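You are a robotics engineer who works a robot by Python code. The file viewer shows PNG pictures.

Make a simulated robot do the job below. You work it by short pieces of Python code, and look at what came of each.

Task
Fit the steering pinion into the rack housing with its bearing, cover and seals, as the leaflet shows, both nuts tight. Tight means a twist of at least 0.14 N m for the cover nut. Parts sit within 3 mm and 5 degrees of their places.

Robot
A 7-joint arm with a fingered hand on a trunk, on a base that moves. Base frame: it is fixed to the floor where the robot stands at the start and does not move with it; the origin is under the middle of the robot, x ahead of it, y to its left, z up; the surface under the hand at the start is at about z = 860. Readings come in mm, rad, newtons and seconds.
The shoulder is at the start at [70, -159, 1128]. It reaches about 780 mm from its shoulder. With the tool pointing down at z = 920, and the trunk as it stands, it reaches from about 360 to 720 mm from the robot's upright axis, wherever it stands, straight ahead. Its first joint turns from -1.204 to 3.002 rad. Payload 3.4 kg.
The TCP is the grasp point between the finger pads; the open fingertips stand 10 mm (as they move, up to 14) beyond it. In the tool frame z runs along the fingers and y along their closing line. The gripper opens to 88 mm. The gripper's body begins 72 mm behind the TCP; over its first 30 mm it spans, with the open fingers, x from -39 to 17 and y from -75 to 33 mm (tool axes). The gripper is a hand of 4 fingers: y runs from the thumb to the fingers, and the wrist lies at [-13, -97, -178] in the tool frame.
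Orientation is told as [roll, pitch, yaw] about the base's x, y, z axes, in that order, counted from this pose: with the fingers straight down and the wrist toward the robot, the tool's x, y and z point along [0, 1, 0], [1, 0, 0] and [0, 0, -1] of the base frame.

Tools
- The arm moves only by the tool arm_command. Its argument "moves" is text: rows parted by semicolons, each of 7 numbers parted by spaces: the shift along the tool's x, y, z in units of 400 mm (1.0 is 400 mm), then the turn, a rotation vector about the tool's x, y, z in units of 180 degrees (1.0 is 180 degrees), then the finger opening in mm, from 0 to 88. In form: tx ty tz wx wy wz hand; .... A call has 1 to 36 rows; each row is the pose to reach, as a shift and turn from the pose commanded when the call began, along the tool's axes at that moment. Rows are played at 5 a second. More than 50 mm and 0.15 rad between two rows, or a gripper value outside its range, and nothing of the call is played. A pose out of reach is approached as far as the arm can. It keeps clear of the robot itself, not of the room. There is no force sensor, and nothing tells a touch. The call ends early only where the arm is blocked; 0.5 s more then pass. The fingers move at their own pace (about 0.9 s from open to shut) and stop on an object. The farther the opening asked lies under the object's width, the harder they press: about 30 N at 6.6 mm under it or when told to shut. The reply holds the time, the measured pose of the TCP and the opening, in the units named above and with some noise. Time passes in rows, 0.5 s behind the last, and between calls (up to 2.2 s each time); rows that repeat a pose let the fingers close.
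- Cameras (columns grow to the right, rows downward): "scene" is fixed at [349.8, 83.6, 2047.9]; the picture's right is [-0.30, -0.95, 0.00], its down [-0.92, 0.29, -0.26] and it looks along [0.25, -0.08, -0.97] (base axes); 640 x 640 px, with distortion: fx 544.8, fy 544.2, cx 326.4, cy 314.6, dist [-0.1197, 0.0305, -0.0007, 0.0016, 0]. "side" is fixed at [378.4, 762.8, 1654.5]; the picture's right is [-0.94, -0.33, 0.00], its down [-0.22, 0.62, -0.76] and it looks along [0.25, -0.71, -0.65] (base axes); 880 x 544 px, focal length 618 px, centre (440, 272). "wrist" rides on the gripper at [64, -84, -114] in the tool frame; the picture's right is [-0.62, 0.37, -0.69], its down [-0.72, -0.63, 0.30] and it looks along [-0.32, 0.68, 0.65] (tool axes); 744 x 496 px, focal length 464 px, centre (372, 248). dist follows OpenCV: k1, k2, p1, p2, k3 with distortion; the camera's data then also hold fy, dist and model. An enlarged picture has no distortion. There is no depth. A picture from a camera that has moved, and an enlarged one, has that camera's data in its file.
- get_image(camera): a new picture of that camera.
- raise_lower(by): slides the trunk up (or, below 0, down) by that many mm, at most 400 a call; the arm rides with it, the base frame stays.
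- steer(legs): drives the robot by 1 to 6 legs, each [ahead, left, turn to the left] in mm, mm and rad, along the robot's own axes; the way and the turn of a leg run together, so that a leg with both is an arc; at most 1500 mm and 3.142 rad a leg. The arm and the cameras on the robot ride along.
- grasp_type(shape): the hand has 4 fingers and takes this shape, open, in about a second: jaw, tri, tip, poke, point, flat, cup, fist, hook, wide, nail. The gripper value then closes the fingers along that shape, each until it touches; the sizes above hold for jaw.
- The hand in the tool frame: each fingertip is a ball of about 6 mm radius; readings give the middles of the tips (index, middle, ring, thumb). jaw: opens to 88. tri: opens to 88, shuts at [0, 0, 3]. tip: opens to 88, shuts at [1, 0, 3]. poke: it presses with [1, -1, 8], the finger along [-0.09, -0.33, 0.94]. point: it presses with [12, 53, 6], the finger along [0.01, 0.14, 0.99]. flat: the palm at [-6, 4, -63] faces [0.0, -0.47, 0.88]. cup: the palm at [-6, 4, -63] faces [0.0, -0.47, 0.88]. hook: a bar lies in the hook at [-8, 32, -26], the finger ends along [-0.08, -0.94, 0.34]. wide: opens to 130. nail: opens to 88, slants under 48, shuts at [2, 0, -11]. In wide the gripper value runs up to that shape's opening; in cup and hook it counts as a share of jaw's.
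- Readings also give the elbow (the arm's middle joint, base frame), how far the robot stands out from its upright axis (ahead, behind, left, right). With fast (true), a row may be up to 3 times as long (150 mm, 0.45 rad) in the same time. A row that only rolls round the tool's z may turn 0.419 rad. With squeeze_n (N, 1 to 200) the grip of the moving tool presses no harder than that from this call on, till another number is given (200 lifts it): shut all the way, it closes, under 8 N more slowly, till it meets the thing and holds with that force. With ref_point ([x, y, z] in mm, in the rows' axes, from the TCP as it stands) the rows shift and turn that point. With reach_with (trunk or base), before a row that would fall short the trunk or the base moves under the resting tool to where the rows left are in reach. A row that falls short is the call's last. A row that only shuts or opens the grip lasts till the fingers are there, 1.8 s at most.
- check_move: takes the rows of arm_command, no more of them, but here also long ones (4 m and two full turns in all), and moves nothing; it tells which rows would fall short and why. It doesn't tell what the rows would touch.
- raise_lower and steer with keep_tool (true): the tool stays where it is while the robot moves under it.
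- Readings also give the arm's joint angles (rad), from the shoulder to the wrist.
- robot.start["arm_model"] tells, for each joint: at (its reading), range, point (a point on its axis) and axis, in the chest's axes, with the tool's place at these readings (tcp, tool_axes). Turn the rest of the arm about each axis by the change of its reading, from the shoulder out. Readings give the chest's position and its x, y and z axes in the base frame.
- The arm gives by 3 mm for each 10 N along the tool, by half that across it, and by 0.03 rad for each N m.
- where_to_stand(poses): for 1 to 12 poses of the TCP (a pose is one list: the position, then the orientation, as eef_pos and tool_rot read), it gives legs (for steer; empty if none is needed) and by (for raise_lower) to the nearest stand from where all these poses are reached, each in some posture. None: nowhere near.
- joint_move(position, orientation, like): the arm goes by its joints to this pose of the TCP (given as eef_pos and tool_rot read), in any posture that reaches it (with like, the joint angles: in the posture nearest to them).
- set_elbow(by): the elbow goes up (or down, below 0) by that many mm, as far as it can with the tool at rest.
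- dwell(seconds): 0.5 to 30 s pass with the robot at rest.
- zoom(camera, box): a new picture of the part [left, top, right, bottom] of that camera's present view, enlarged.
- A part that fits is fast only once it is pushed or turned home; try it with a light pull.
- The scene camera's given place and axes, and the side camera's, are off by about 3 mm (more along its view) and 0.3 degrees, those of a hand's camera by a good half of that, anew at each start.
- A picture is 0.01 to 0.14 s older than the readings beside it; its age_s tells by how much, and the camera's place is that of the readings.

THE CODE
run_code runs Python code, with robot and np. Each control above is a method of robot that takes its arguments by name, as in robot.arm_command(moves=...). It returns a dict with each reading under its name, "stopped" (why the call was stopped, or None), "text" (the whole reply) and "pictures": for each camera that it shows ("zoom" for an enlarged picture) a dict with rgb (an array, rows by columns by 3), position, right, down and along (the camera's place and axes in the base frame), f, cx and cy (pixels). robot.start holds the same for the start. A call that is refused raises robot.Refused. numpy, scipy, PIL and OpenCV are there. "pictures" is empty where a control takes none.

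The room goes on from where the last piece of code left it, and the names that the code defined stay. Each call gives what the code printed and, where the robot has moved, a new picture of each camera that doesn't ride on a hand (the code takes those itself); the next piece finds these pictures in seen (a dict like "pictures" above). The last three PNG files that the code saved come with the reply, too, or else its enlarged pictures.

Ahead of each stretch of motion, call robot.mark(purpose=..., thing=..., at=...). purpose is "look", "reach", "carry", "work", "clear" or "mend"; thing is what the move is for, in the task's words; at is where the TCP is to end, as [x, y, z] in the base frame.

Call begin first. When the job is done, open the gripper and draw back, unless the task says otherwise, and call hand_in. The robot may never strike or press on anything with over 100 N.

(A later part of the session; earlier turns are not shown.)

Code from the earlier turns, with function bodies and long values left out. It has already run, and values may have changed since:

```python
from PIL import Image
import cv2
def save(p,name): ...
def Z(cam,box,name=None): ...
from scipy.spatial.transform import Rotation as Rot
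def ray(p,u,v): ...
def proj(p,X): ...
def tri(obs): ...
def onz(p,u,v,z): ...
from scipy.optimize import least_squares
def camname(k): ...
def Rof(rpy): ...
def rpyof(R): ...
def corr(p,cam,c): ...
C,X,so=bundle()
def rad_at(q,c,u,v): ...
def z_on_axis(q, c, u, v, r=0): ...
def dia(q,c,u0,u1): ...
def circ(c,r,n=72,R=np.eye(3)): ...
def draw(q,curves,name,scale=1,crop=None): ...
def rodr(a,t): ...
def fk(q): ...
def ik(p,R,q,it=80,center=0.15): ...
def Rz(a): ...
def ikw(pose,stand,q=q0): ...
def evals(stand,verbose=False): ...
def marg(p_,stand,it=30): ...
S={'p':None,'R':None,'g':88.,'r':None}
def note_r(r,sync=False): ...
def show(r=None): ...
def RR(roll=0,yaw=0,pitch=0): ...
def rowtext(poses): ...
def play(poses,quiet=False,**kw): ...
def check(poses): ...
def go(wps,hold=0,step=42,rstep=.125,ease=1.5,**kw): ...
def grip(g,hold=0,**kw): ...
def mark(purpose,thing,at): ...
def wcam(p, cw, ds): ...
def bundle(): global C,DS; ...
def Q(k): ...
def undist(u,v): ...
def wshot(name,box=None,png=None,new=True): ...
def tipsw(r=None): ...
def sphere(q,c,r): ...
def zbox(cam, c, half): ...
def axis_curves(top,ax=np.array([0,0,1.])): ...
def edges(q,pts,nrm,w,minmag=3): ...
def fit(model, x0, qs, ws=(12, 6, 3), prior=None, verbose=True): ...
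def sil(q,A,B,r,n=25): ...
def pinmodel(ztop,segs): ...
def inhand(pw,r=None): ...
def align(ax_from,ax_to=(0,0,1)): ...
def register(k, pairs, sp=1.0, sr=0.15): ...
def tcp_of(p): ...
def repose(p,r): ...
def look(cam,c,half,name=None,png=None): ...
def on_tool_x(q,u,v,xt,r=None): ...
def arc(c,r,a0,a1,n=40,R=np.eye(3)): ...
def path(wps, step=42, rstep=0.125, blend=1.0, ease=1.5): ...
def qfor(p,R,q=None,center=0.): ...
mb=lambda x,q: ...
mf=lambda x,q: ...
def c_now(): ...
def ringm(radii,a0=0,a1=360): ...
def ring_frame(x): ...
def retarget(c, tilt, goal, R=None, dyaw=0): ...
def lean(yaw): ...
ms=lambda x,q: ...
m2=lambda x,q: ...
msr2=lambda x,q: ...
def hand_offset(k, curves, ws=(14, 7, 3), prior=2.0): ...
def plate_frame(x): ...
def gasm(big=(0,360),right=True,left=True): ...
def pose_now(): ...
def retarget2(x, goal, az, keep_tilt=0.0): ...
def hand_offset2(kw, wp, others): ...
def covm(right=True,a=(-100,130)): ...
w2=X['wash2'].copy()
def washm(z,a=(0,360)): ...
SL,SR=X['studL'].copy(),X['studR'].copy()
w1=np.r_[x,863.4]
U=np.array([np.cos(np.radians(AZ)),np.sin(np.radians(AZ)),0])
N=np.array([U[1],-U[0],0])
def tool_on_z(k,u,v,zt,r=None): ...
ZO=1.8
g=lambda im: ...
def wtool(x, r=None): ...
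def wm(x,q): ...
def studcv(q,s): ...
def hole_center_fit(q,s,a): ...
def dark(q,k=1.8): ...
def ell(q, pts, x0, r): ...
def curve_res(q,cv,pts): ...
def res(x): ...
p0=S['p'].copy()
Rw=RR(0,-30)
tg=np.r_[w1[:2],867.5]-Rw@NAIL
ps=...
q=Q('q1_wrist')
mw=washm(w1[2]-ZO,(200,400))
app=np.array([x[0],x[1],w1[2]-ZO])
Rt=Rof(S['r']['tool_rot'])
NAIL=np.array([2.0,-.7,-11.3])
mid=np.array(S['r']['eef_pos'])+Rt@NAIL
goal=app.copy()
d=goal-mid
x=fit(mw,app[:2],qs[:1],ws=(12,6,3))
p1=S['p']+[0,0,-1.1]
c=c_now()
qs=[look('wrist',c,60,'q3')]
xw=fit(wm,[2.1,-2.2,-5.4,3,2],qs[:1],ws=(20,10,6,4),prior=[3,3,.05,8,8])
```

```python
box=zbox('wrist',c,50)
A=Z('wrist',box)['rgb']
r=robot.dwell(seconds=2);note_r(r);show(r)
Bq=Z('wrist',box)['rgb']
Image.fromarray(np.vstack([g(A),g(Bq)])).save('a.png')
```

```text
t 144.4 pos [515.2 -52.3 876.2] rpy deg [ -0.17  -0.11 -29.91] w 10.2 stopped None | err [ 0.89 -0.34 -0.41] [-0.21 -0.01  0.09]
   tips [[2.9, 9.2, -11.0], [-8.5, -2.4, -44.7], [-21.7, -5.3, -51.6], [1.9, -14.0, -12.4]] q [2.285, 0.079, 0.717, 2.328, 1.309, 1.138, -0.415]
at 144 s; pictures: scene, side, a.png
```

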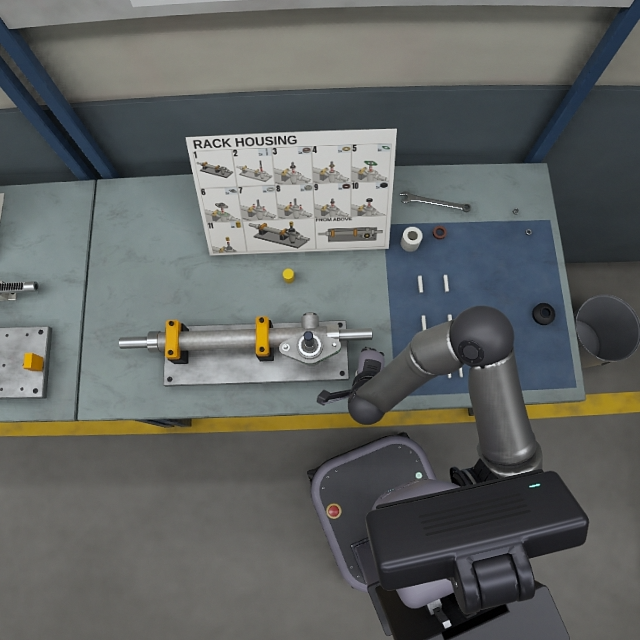

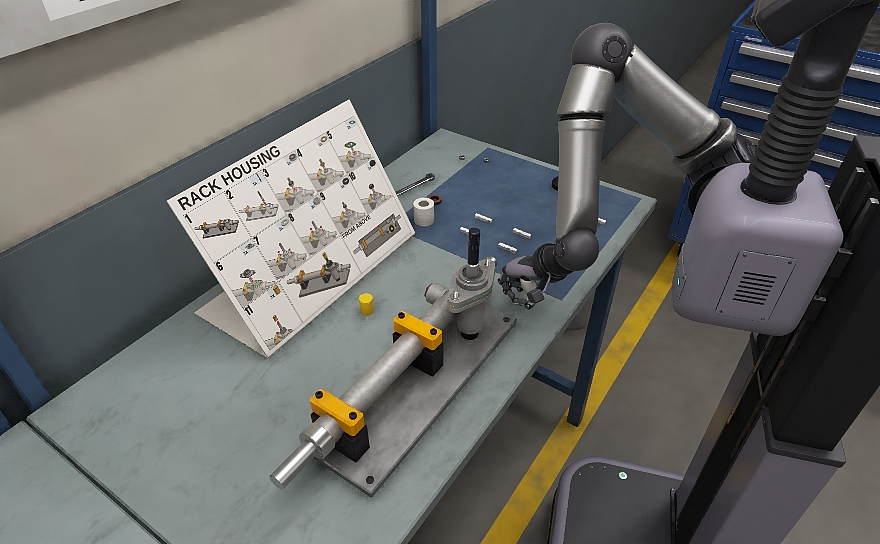

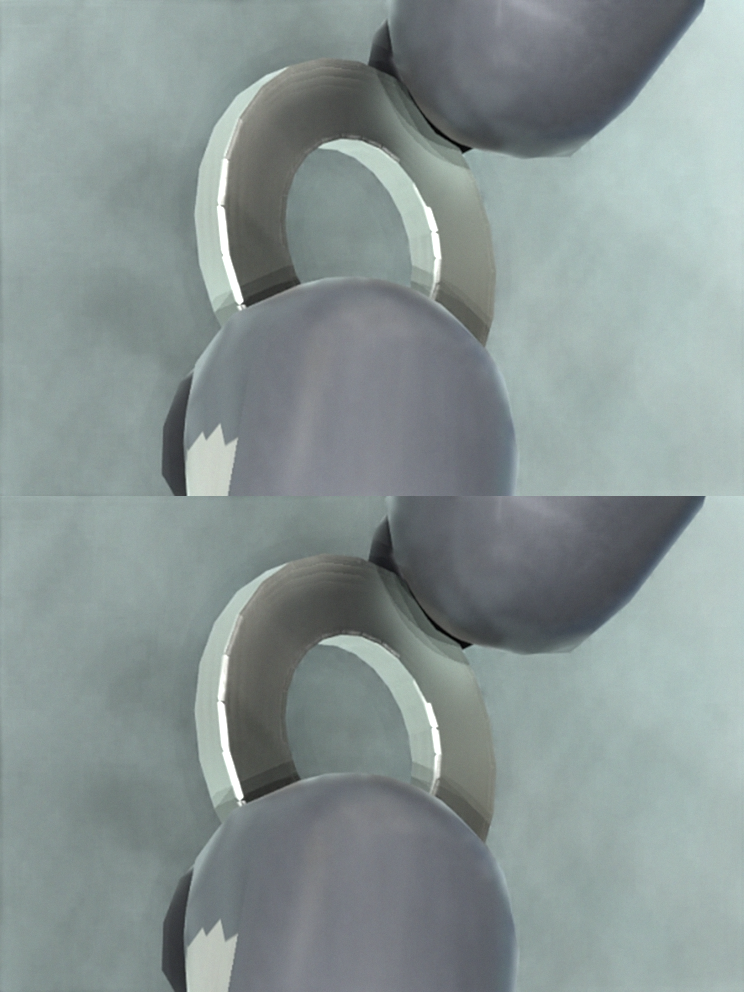

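```python
PART=xw[:3].copy()
Rh=RR(0,10,1.5);h=SR+[0,0,6]-Rh@PART
p0=S['p'].copy()
ps=path([(p0+[0,0,70]-5*N,RR(0,-26),None),(h-28*N-48*U+[0,0,14],RR(0,-5),None),(h-4*N-6*U+[0,0,12],Rh,None,22),(h,Rh,None,8)],step=30,ease=2.0,rstep=.09)
print(len(ps));r=play(ps)
c=c_now()
qs=[look('wrist',SR+[0,0,3],90,'q4'),look('side',SR+[0,0,3],36,'q4')];qw,qd=qs
def crops(qw,qd,cw=(160,120),cd=(330,160)):
    Image.fromarray(cv2.resize(dark(qd,2.0)['rgb'][cd[1]:cd[1]+240,cd[0]:cd[0]+220],None,fx=3,fy=3,interpolation=cv2.INTER_CUBIC)).save('b.png')
    Image.fromarray(cv2.resize(dark(qw,2.0)['rgb'][cw[1]:cw[1]+260,cw[0]:cw[0]+360],None,fx=2.5,fy=2.5,interpolation=cv2.INTER_CUBIC)).save('a.png')
crops(qw,qd)
```

```text
13
t 147.5 pos [ 560.9    1.3 1013. ] rpy deg [-0.06  1.26 10.08] w 10.1 stopped None | err [-0.78 -1.32 -0.28] [-0.01 -0.25  0.09]
   tips [[2.9, 9.2, -11.0], [-8.5, -2.4, -44.7], [-21.7, -5.3, -51.6], [1.9, -14.0, -12.4]] q [2.524, 0.421, 0.895, 2.218, 1.491, 0.913, -1.499]
at 148 s; pictures: scene, side, b.png, a.png
```

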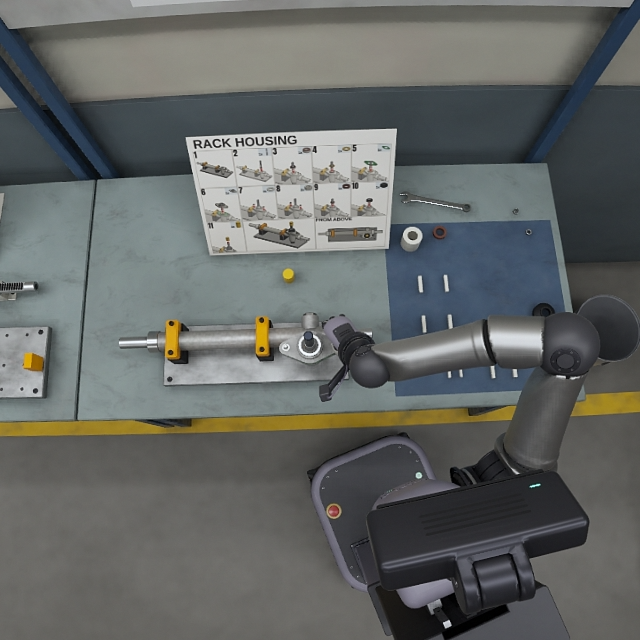

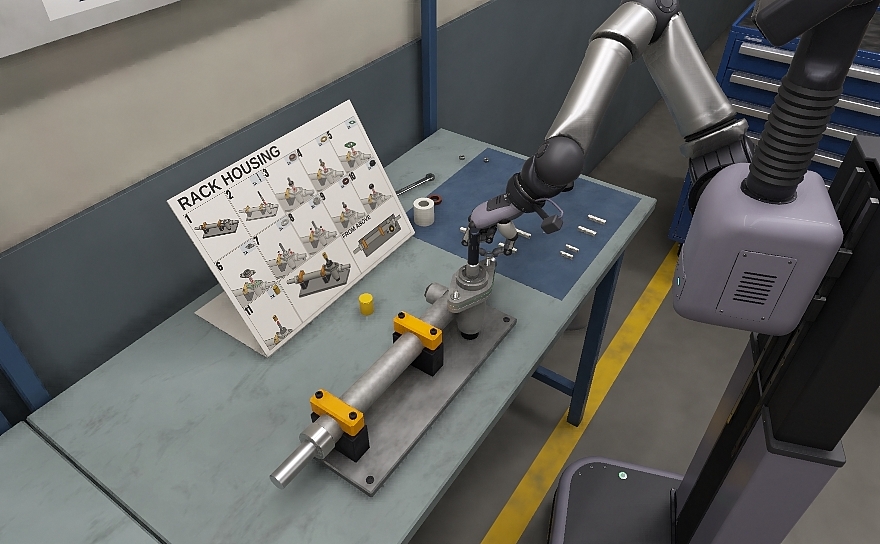

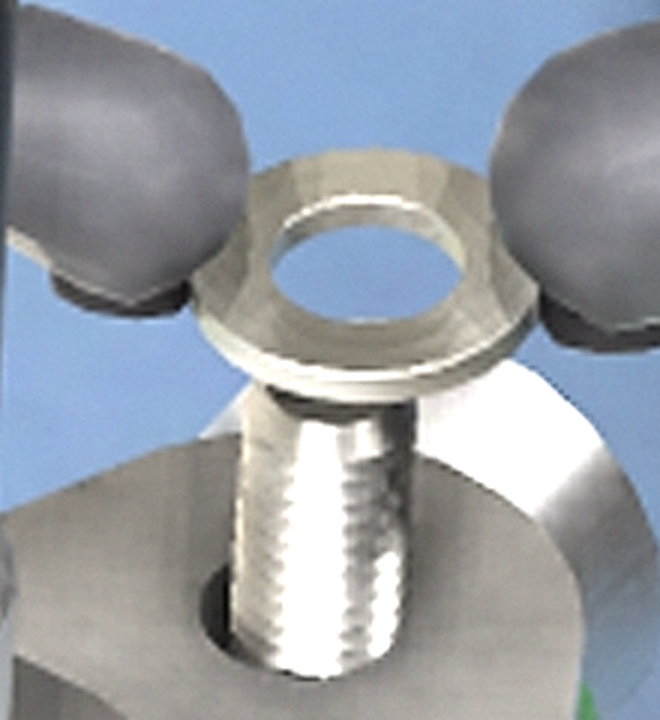

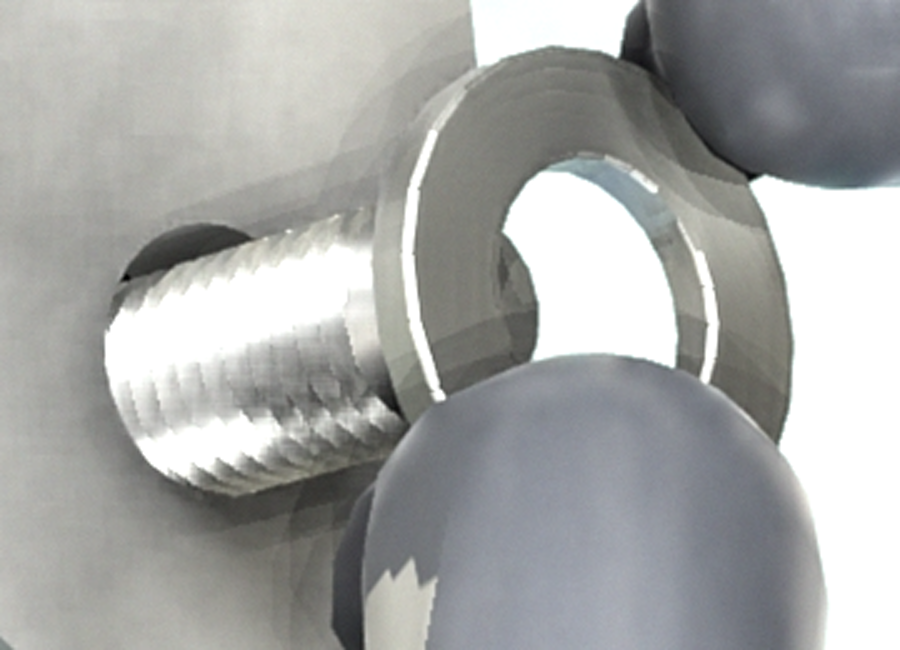

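```python
def ring_vs_stud(qw,qd,s0,c0,Wo,Wi,Do,Di,Ws,Wt,Ds,Dt,ro=7.85,ri=4.4,cw=(160,120),cd=(330,160)):
    fw=lambda a:np.array(a,float).reshape(-1,2)/2.5+cw;fd=lambda a:np.array(a,float).reshape(-1,2)/3+cd
    Wo,Wi,Ws,Wt=map(fw,(Wo,Wi,Ws,Wt));Do,Di,Ds,Dt=map(fd,(Do,Di,Ds,Dt))
    def res(x):
        c,R,ho,s=x[:3],ring_frame(x),x[5:8],s0+x[8:11]
        sw=sil(qw,s-ho-[0,0,14],s-ho,3.95,60);sd_=sil(qd,s-[0,0,14],s,3.95,60)
        two=lambda q,L,pts:[min((curve_res(q,l,p)[0] for l in L),key=abs) for p in pts]
        cr=lambda q,cv,p: curve_res(q,cv,p) if len(p) else []
        return np.r_[cr(qw,circ(c-ho,ro,180,R),Wo),cr(qw,circ(c-ho,ri,180,R),Wi),cr(qd,circ(c,ro,180,R),Do),cr(qd,circ(c,ri,180,R),Di),
          two(qw,sw,Ws),two(qd,sd_,Ds),cr(qw,circ(s-ho,3.05,180),Wt),cr(qd,circ(s,3.05,180),Dt),ho/1.5,x[8:11]/.2,x[3:5]/15]
    so=least_squares(res,np.r_[c0,1,1,.1,.1,.1,.01,.01,.01],diff_step=None);x=so.x
    print('part-stud',x[:3]-s0-x[8:11],'tilt',x[3:5],'ho',x[5:8],'stud',x[8:11],'max res',np.abs(so.fun).max().round(1),'in tool',inhand(x[:3]-x[5:8]))
    return x[:3]-x[8:11],x[3:5]
cw_,tl=ring_vs_stud(qw,qd,SR,c,
 [(555,46),(480,68),(435,130),(412,210),(415,310),(440,395),(660,78),(755,200),(792,320),(780,435)],[(580,153),(530,178),(502,230),(503,300),(650,180),(700,250),(718,320),(710,380)],
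 [(370,148),(280,162),(195,290),(240,350),(360,376),(470,352),(538,285),(460,165)],[(370,196),(300,212),(272,265),(310,310),(370,323),(435,305),(465,262),(430,210)],
 [(255,240),(350,212),(270,487),(370,462)],[(538,310)],[(243,430),(417,430),(232,600),(404,610)],[(330,420)])
```

```text
part-stud [-1.04 -0.42  7.07] tilt [5.3  3.79] ho [0.36 0.13 0.25] stud [-0.2  -0.05 -0.01] max res 2.5 in tool [ 2.64 -2.03 -6.49]
at 148 s; pictures: none, as the robot has not moved
```

```python
def approach(p1,R1,g,extra=1):
    dR=Rot.from_matrix(R1@S['R'].T).as_rotvec()
    return [(S['p']+(p1-S['p'])*.6,Rot.from_rotvec(.6*dR).as_matrix()@S['R'],g),(p1,R1,g),(p1-[0,0,extra],R1,g)]
p1,R1=retarget(cw_,tl*.7,SR+[0,0,4.3])
r=play(approach(p1,R1,0))
qs=[look('wrist',SR+[0,0,2],90,'q5'),look('side',SR+[0,0,2],36,'q5')];crops(*qs)
```

```text
t 148.5 pos [ 561.3    3.4 1008.6] rpy deg [ 1.09 -0.92 10.14] w 10.1 stopped None | err [-1.66  0.18 -0.92] [-0.03 -0.07  0.13]
   tips [[2.9, 9.2, -11.0], [-8.5, -2.4, -44.7], [-21.7, -5.3, -51.6], [1.9, -14.0, -12.4]] q [2.522, 0.426, 0.881, 2.25, 1.403, 0.894, -1.419]
at 149 s; pictures: scene, side, b.png, a.png
```

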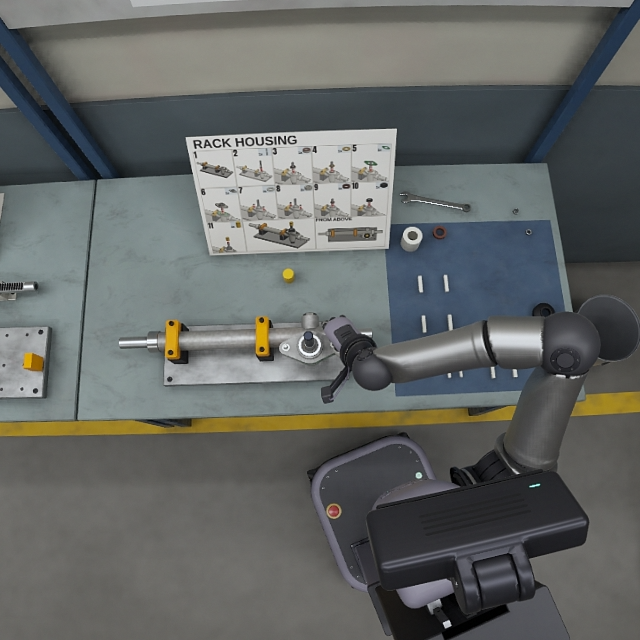

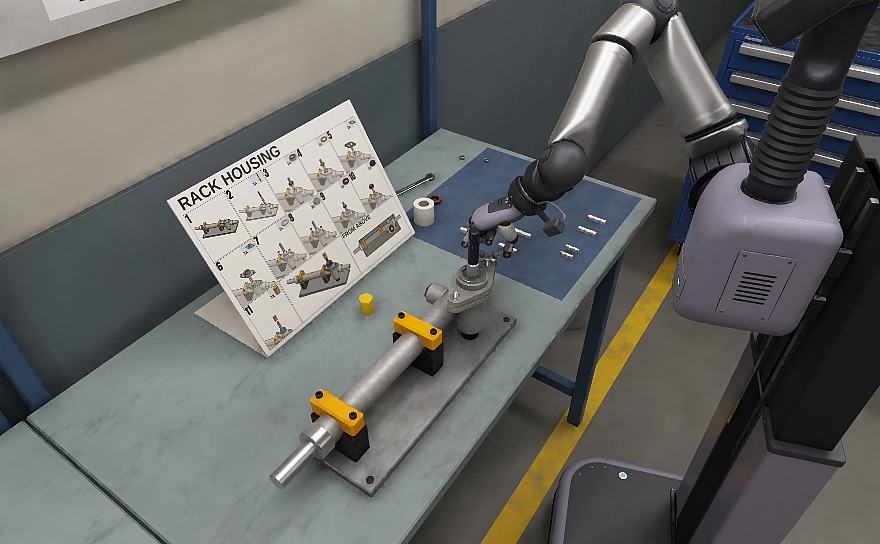

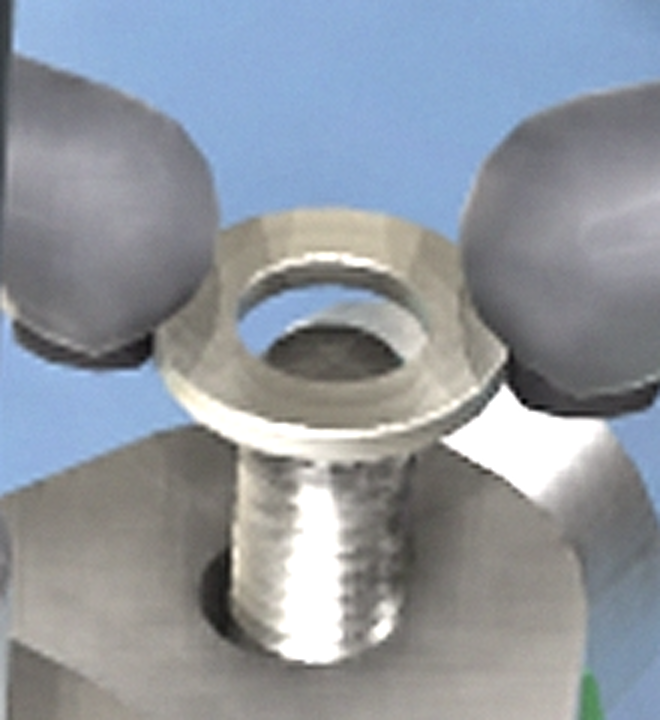

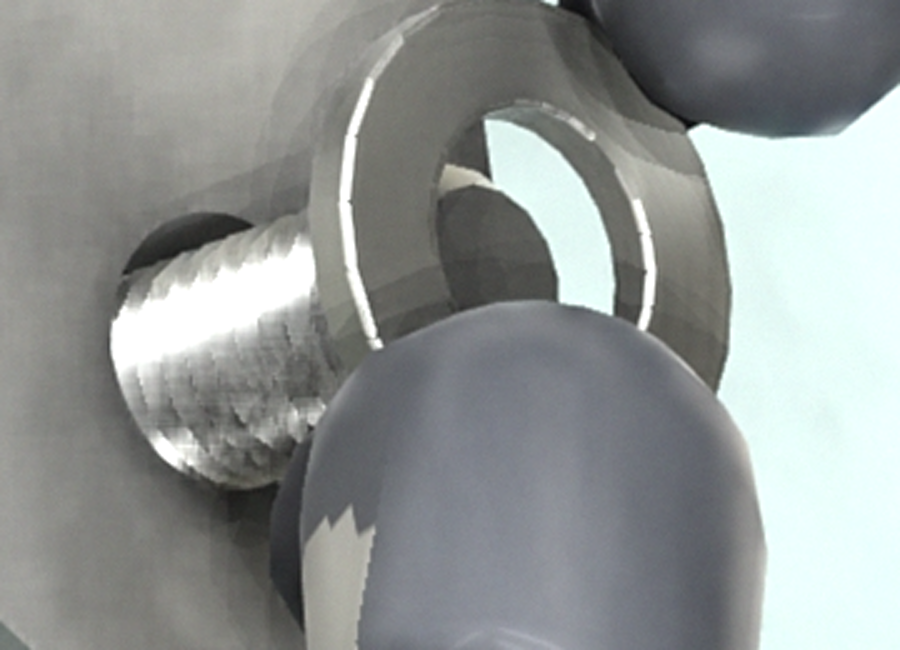

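```python
print(S['p'],rpyof(S['R']),S['g'])
```

```text
[ 562.96    3.22 1009.52] [ 0.02 -0.01  0.17] 0
at 149 s; pictures: none, as the robot has not moved
```

```python
p0=S['p'].copy()
mark('carry','washer',p0-[0,0,12])
play([(p0-[0,0,z],S['R'],0) for z in (2,4.5,7,10,12)])
qw=look('wrist',SR-[0,0,6],30,'w2d');qd=look('side',SR-[0,0,6],30,'w2d')
Image.fromarray(dark(qw,2.0)['rgb']).save('a.png');Image.fromarray(dark(qd,2.0)['rgb']).save('b.png')
```

```text
t 150.1 pos [561.6   2.2 995.1] rpy deg [ 1.09 -0.92 10.14] w 10.1 stopped None | err [-1.36 -1.02 -2.42] [-0.03 -0.07  0.13]
   tips [[2.9, 9.2, -11.0], [-8.5, -2.4, -44.7], [-21.7, -5.3, -51.6], [1.9, -14.0, -12.4]] q [2.498, 0.414, 0.864, 2.26, 1.351, 0.885, -1.374]
at 150 s; pictures: scene, side, a.png, b.png
```

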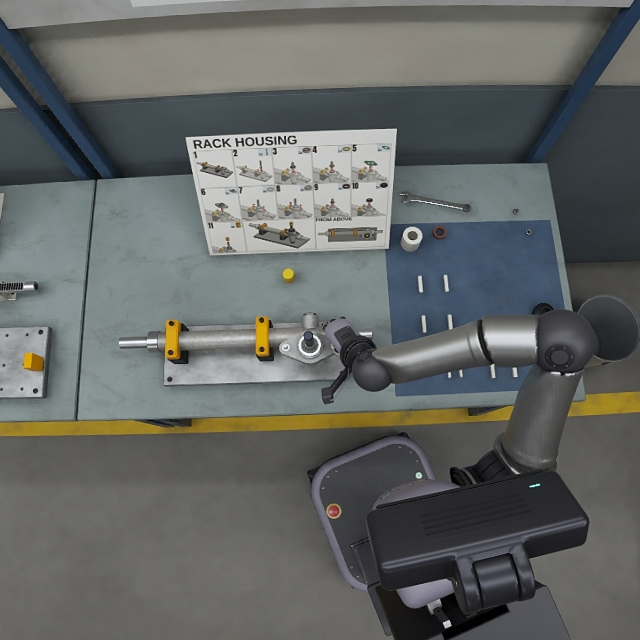

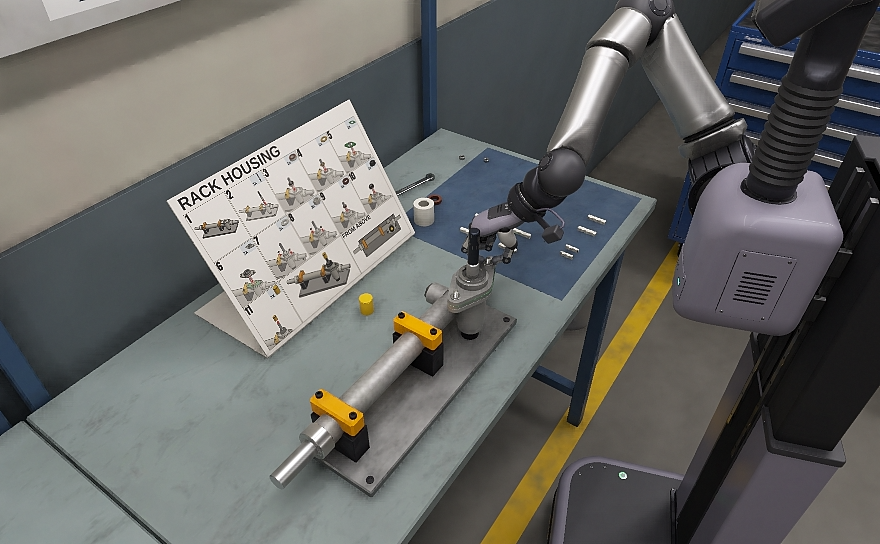

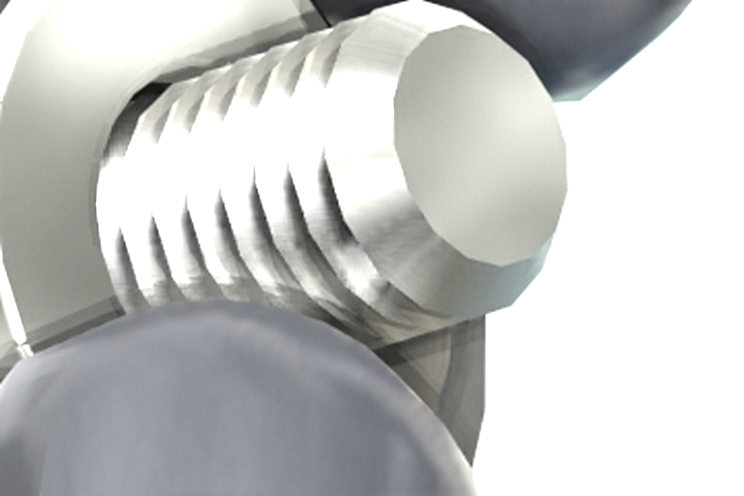

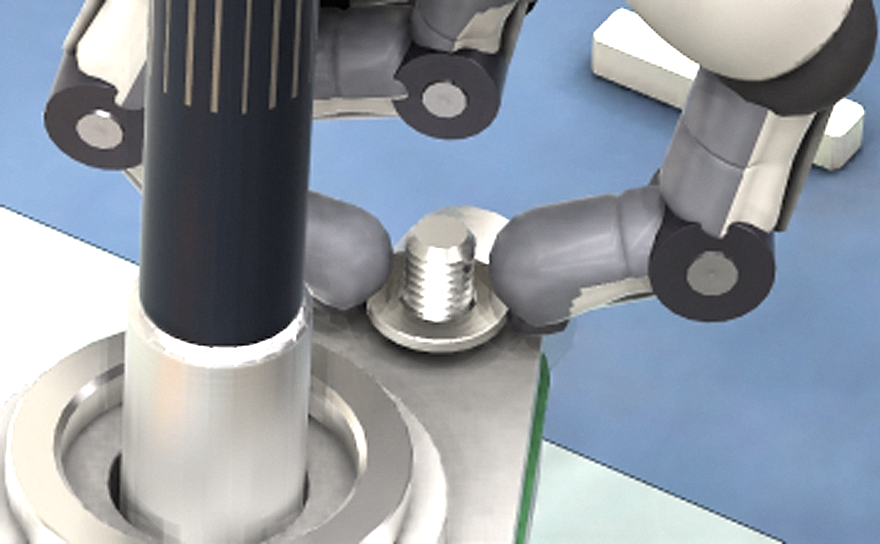

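```python
Z('scene',[270,180,320,230],'a.png')
Z('side',[290,190,350,250],'b.png')
q=look('scene',(740,-528,866),55,'nuts2','c.png')
```

```text
at 150 s; pictures: a.png, b.png, c.png
```

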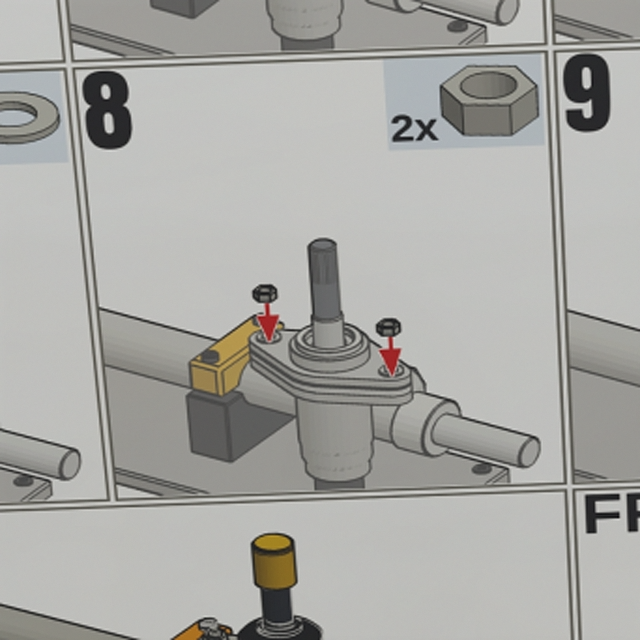

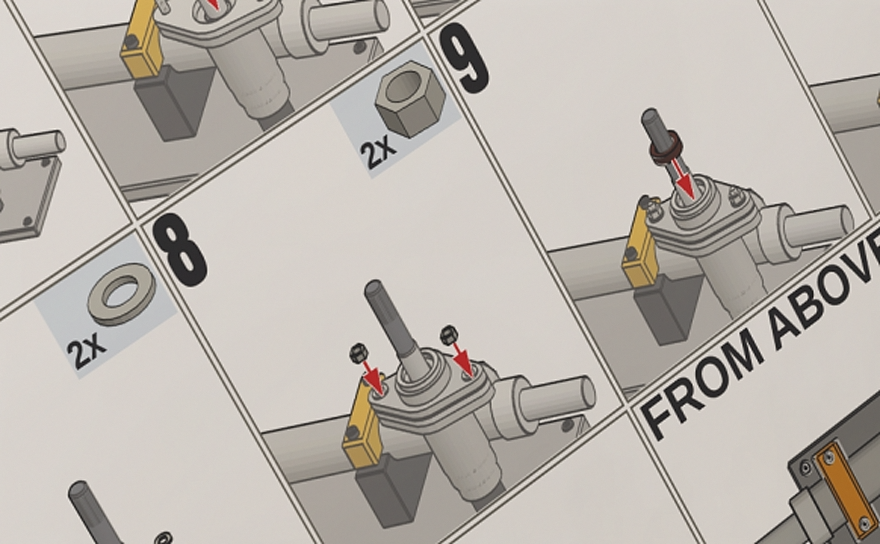

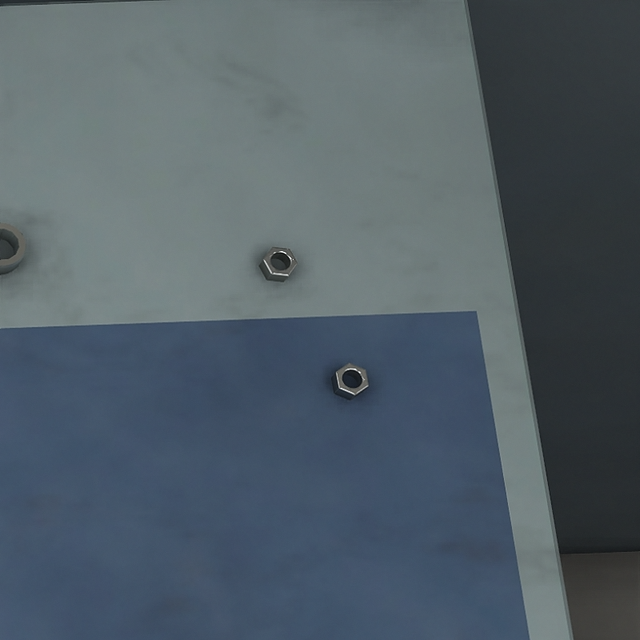

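```python
print(X['nutA'],X['nutB'])
nB=np.array([710.7,-531.8,869.1])
Rn=RR(0,-41)
pB=np.r_[(nB-Rn@np.array([2.2,-1.2,0]))[:2],874]
p0=S['p'].copy()
mark('clear','washer',p0+[0,0,28])
grip(26)
mark('reach','cover nut',pB-[0,0,19])
wps=[(p0+[0,0,26],None,26,20),(p0+[0,-50,36],RR(0,4),26),(np.r_[pB[:2]+[-25,70],935],RR(0,-36),26),(pB+[0,0,22],Rn,26),(pB,Rn,26,22)]
ps=path(wps);print(len(ps));check(ps)
play(ps)
qw=look('wrist',nB,60,'nB1','a.png');qs=look('scene',nB,55,'nB1','b.png');qd=look('side',nB,75,'nB1','c.png')
```

```text
[ 770.79 -523.54  869.06] [ 710.67 -531.79  869.07]
t 151.3 pos [561.6   2.2 995.1] rpy deg [ 1.09 -0.92 10.14] w 25.9 stopped None | err [-1.36 -1.02 -2.42] [-0.03 -0.07  0.13]
   tips [[1.6, 19.1, -11.3], [-7.3, -2.8, -39.6], [-20.7, -6.0, -47.3], [1.0, -19.5, -12.6]] q [2.498, 0.414, 0.864, 2.26, 1.351, 0.885, -1.374]
18
every row is in reach
fingertips at the last pose, as now bent (base frame): [[726.0, -545.0, 884.0], [703.0, -538.0, 913.0], [692.0, -546.0, 920.0], [696.0, -520.0, 885.0]]
t 155.4 pos [ 712.  -535.6  873.8] rpy deg [  0.34  -0.06 -41.02] w 25.9 stopped None | err [ 1.84 -1.35 -0.2 ] [ 0.22 -0.27 -0.02]
   tips [[1.6, 19.1, -11.3], [-7.3, -2.8, -39.6], [-20.7, -6.0, -47.3], [1.0, -19.5, -12.6]] q [2.176, 1.082, 0.311, 1.216, 1.492, 0.586, -2.08]
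at 155 s; pictures: scene, side, a.png, b.png, c.png
```

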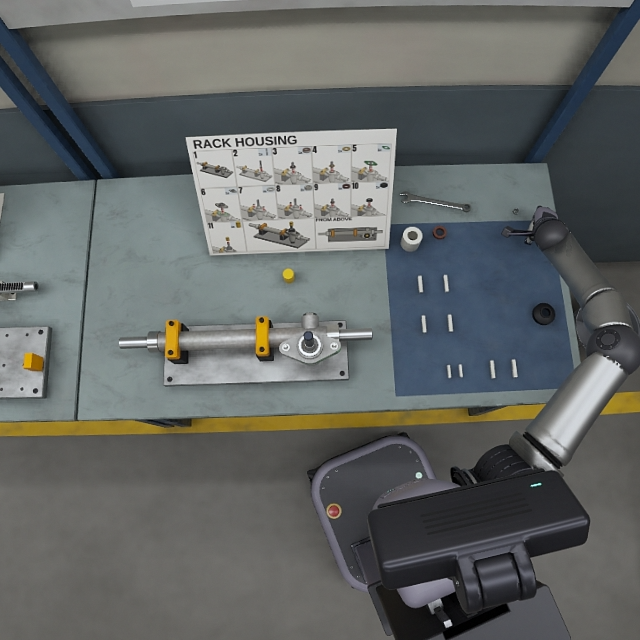

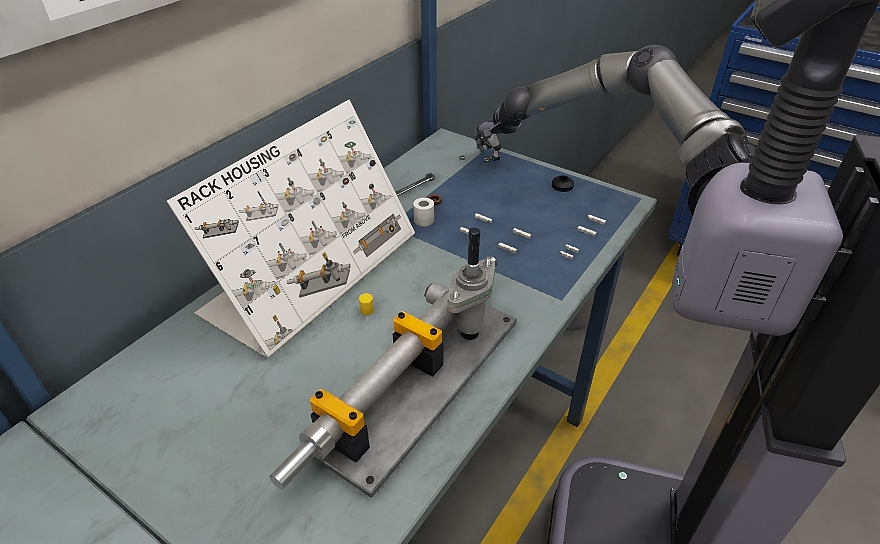

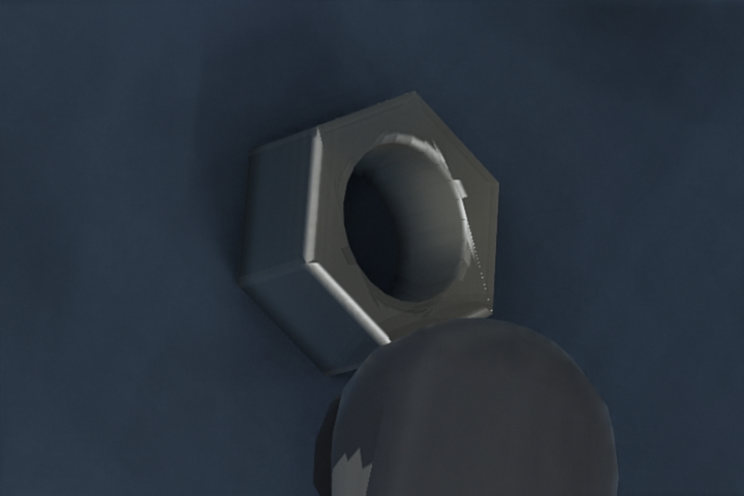

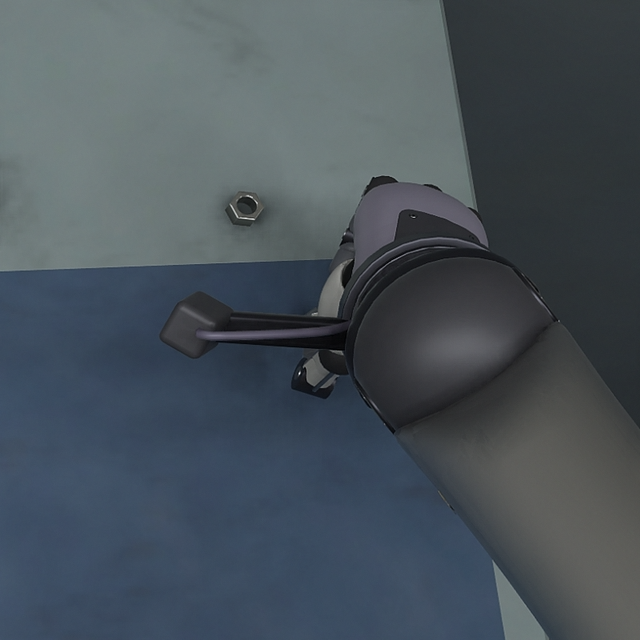

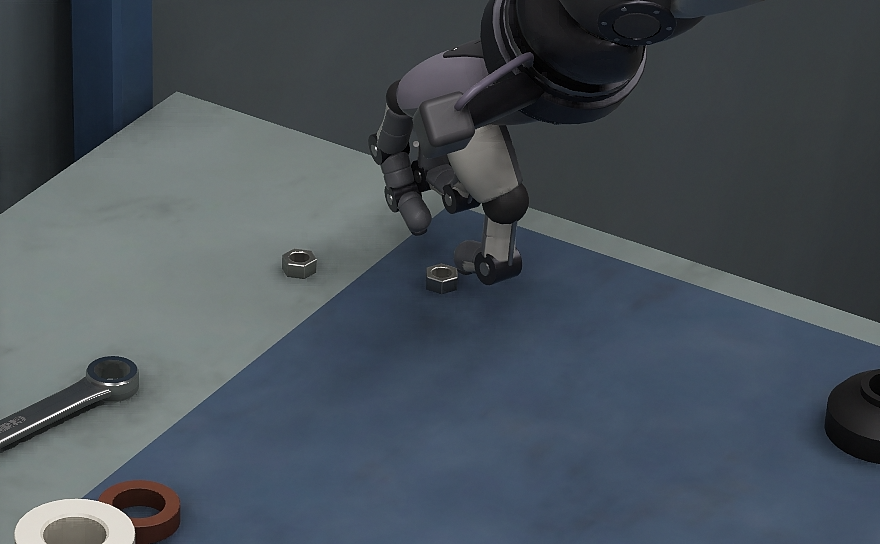

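```python
def hexv(c,a,h=0,af=13,Rm=np.eye(3)):
    t=np.radians(a)+np.arange(6)*np.pi/3;r=af/np.sqrt(3)
    return np.array(c)+np.c_[r*np.cos(t),r*np.sin(t),-h*np.ones(6)]@Rm.T
def hexfit(q,top,bot,c0,a0,h0=6.8,af=13,fixz=None):
    def res(x):
        pt=proj(q,hexv(x[:3],x[3],0,af));pb=proj(q,hexv(x[:3],x[3],x[4],af));r=[]
        for u in top: r+=list(pt[np.argmin(np.linalg.norm(pt-u,axis=1))]-u)
        for u in bot: r+=list(pb[np.argmin(np.linalg.norm(pb-u,axis=1))]-u)
        r.append((x[4]-h0)*.5)
        if fixz is not None: r.append((x[2]-fixz)*100)
        return np.array(r)
    o=onz(q,*np.mean(top,axis=0),c0[2]) if len(top)>=5 else c0
    so=least_squares(res,[*o,a0,h0]);print('hex',so.x,'rms',np.sqrt(np.mean(so.fun**2)));return so.x
top=[(415,91),(498,181),(493,313),(391,345),(308,262),(316,128)];bot=[(249,152),(239,282),(328,376)]
x=hexfit(qw,top,bot,nB,-11);print(inhand(x[:3]))
x2=hexfit(qw,top,bot,nB,-11,fixz=869.1-1.8);print(inhand(x2[:3]))
print(tipsw())
draw(qd,[t for t in tipsw()[[0,3]]]+[sil(qd,t,6) if False else t for t in tipsw()[[0,3]]]+[nB,np.vstack([hexv(nB,-11),hexv(nB,-11)[:1]])],'a.png',scale=3,crop=(340,150,560,320))
```

```text
hex [ 713.14 -537.82  864.57  -12.78    6.15] rms 2.978956613755051
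[-0.99  2.31  9.23]
hex [ 712.6  -535.46  867.3   -12.78    5.91] rms 3.4020269275028663
[0.46 0.36 6.51]
[[ 727.41 -546.97  885.13]
 [ 704.91 -539.42  913.35]
 [ 693.66 -547.46  920.97]
 [ 697.89 -522.1   886.39]]
at 155 s; pictures: a.png
```

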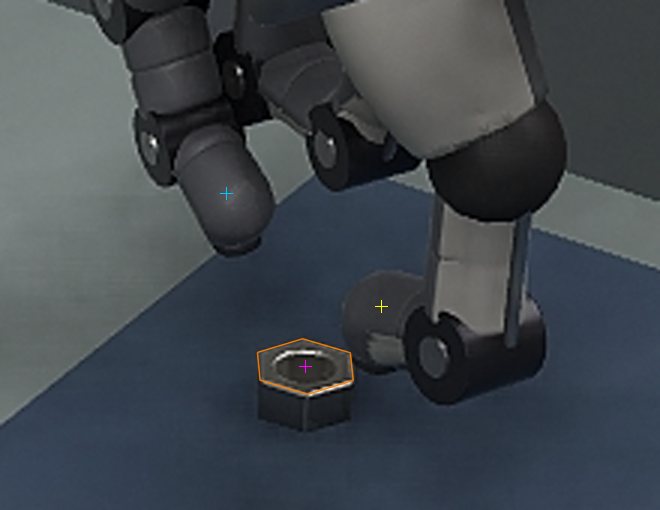

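```python
u,v=proj(qw,x[:3]);print(u,v)
off=hand_offset2('nB1_wrist',[(nB,u,v)],[('nB1_side',0,340+238/3,150+208/3),('nB1_side',3,340+388/3,150+314/3)])
print('nut top in tool',inhand(nB-off))
qq=dict(qw)
draw(dark(qw,2.0),[np.vstack([hexv(nB-off,-12),hexv(nB-off,-12)[:1]]),np.vstack([hexv(nB-off,-12,6.5),hexv(nB-off,-12,6.5)[:1]]),sphere(qw,tipsw()[3],6.5)],'a.png',scale=1.5)
```

```text
405.27891263240514 219.91599631464828
offset [-1.36  1.34 -0.84] [-0.05 -0.04 -0.89 -0.54 -0.04  0.75]
nut top in tool [ 1.88 -1.57  3.87]
at 155 s; pictures: a.png
```

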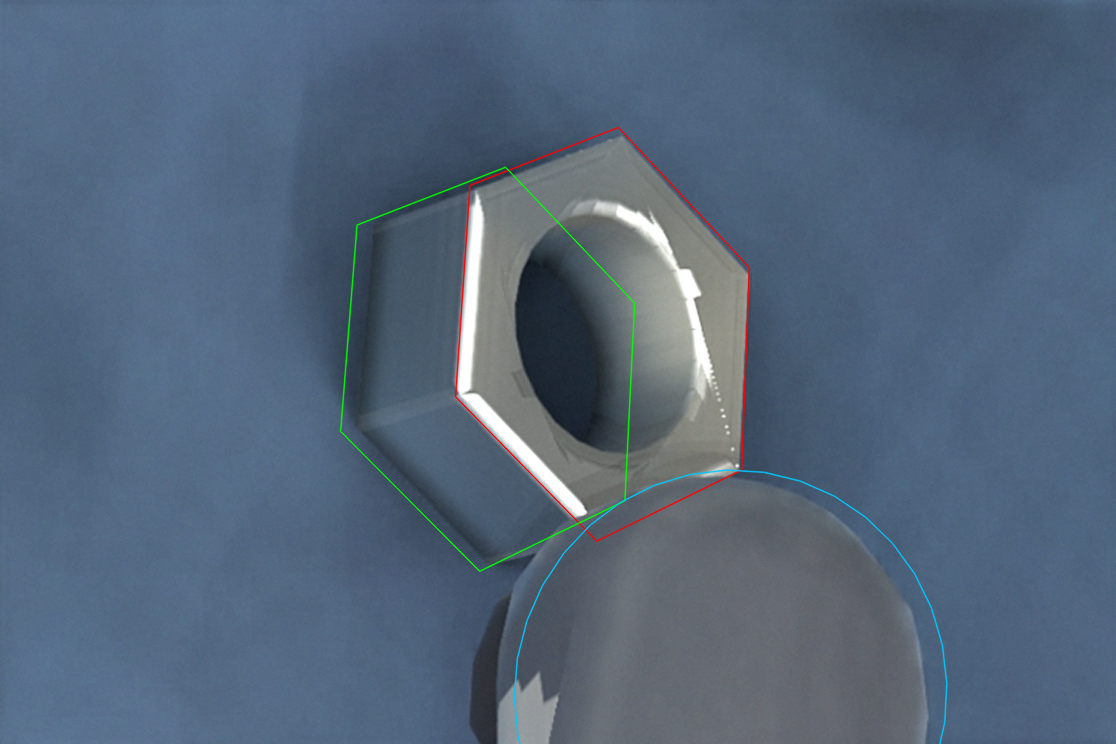

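```python
p0=S['p'].copy();R1=RR(0,-42)
d=Rn@np.array([-.5,.2,0])
play([(p0+d*.6-[0,0,7],R1,26),(p0+d-[0,0,13],R1,26)])
qw=look('wrist',nB,70,'nB2','a.png');qd=look('side',nB,75,'nB2')
draw(qd,[t for t in tipsw()[[0,3]]]+[nB],'b.png',scale=4,crop=(360,190,540,320))
Image.fromarray(dark(qw,2.0)['rgb']).save('a.png')
```

```text
t 157.0 pos [ 709.9 -536.3  860.2] rpy deg [  0.4   -0.11 -42.  ] w 25.9 stopped None | err [-0.09 -1.54 -0.8 ] [ 0.22 -0.35  0.  ]
   tips [[1.6, 19.1, -11.3], [-7.3, -2.8, -39.6], [-20.7, -6.0, -47.3], [1.0, -19.5, -12.6]] q [2.131, 1.066, 0.312, 1.204, 1.482, 0.564, -2.032]
at 157 s; pictures: scene, side, b.png, a.png
```

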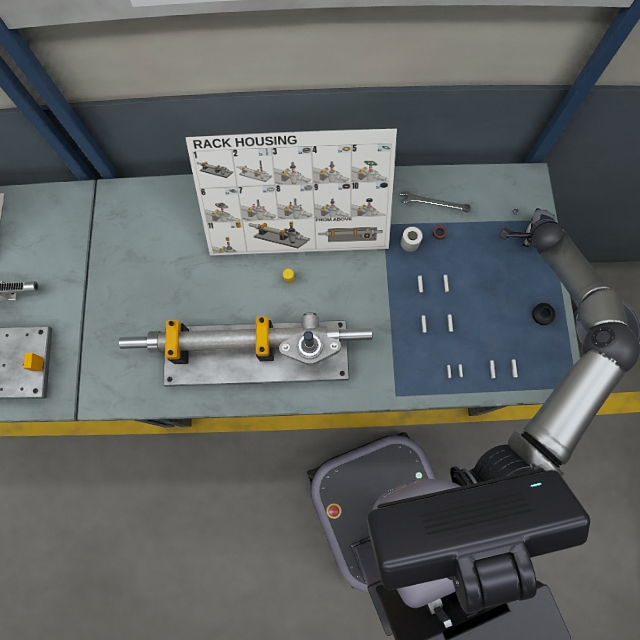

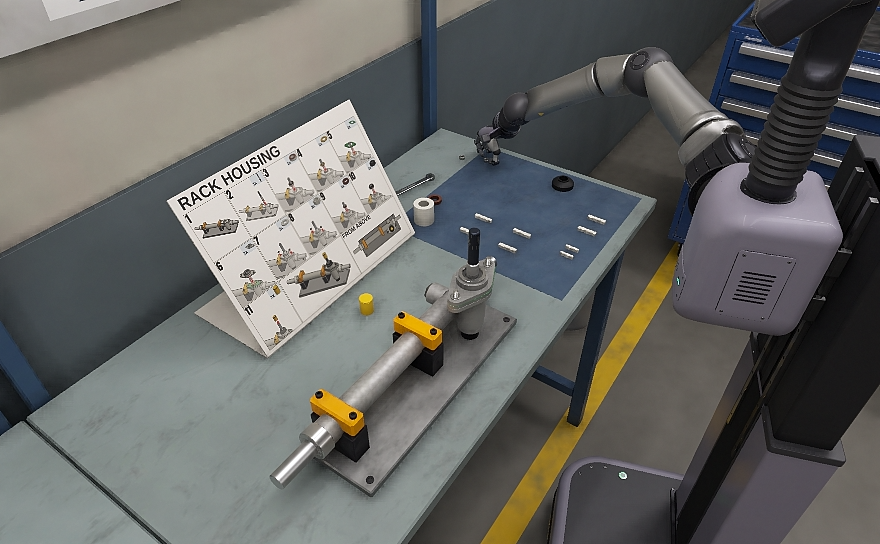

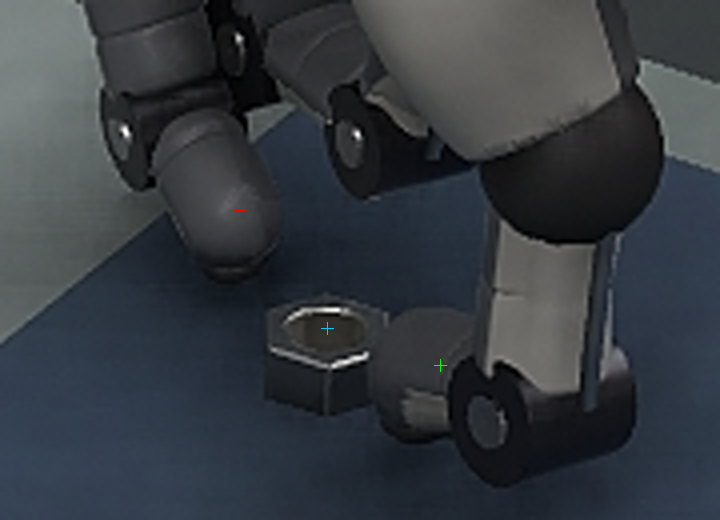

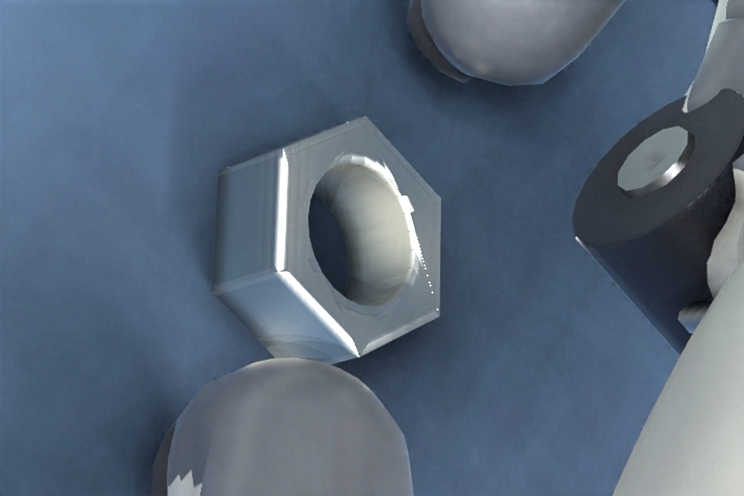

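```python
top=[(365,115),(441,197),(440,316),(360,357),(279,270),(283,147)];bot=[(219,170),(214,290)]
xb=hexfit(qw,top,bot,nB,-11);print(inhand(xb[:3]))
u2,v2=proj(qw,xb[:3])
off=hand_offset2('nB2_wrist',[(nB,u2,v2)],[('nB2_side',0,360+232/4,190+221/4),('nB2_side',3,360+432/4,190+372/4)])
print('nut top in tool',inhand(nB-off))
for zt in (-10,-9,-8,-7,-6,-5,-4): print(zt,tool_on_z('nB2_wrist',u2,v2,zt))
```

```text
hex [ 710.56 -536.16  866.07  -12.79    5.89] rms 0.5132686642022385
[ 0.58  0.41 -5.86]
offset [ 0.94  0.6  -0.82] [-0.02 -0.05 -0.35 -0.27 -0.34  0.16]
nut top in tool [ 2.87 -2.7  -9.71]
-10 [  3.04  -2.94 -10.  ]
-9 [ 2.45 -2.13 -9.  ]
-8 [ 1.85 -1.32 -8.  ]
-7 [ 1.26 -0.51 -7.  ]
-6 [ 0.67  0.3  -6.  ]
-5 [ 0.07  1.11 -5.  ]
-4 [-0.52  1.92 -4.  ]
at 157 s; pictures: none, as the robot has not moved
```

```python
p0=S['p'].copy();R1=RR(0,-42.7)
p1=p0+S['R']@np.array([-.5,0,0])-[0,0,3.6]
play([(p1,R1,26)])
grip(0,squeeze_n=6)
qw=look('wrist',nB,70,'nB3');Image.fromarray(dark(qw,2.0)['rgb']).save('a.png')
```

```text
t 157.7 pos [ 710.  -534.2  855.7] rpy deg [  0.46   0.   -42.46] w 25.9 stopped None | err [ 0.35  0.93 -1.7 ] [ 0.34 -0.31  0.24]
   tips [[1.6, 19.1, -11.3], [-7.3, -2.8, -39.6], [-20.7, -6.0, -47.3], [1.0, -19.5, -12.6]] q [2.121, 1.063, 0.311, 1.203, 1.475, 0.56, -2.011]
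t 159.1 pos [ 710.  -533.9  855.9] rpy deg [  0.46   0.   -42.46] w 9.0 stopped None | err [ 0.35  1.23 -1.5 ] [ 0.34 -0.31  0.24]
   tips [[2.4, 9.1, -11.2], [-8.1, -3.3, -43.7], [-21.2, -5.9, -49.3], [2.1, -12.7, -12.0]] q [2.121, 1.063, 0.311, 1.204, 1.475, 0.56, -2.011]
at 159 s; pictures: scene, side, a.png
```

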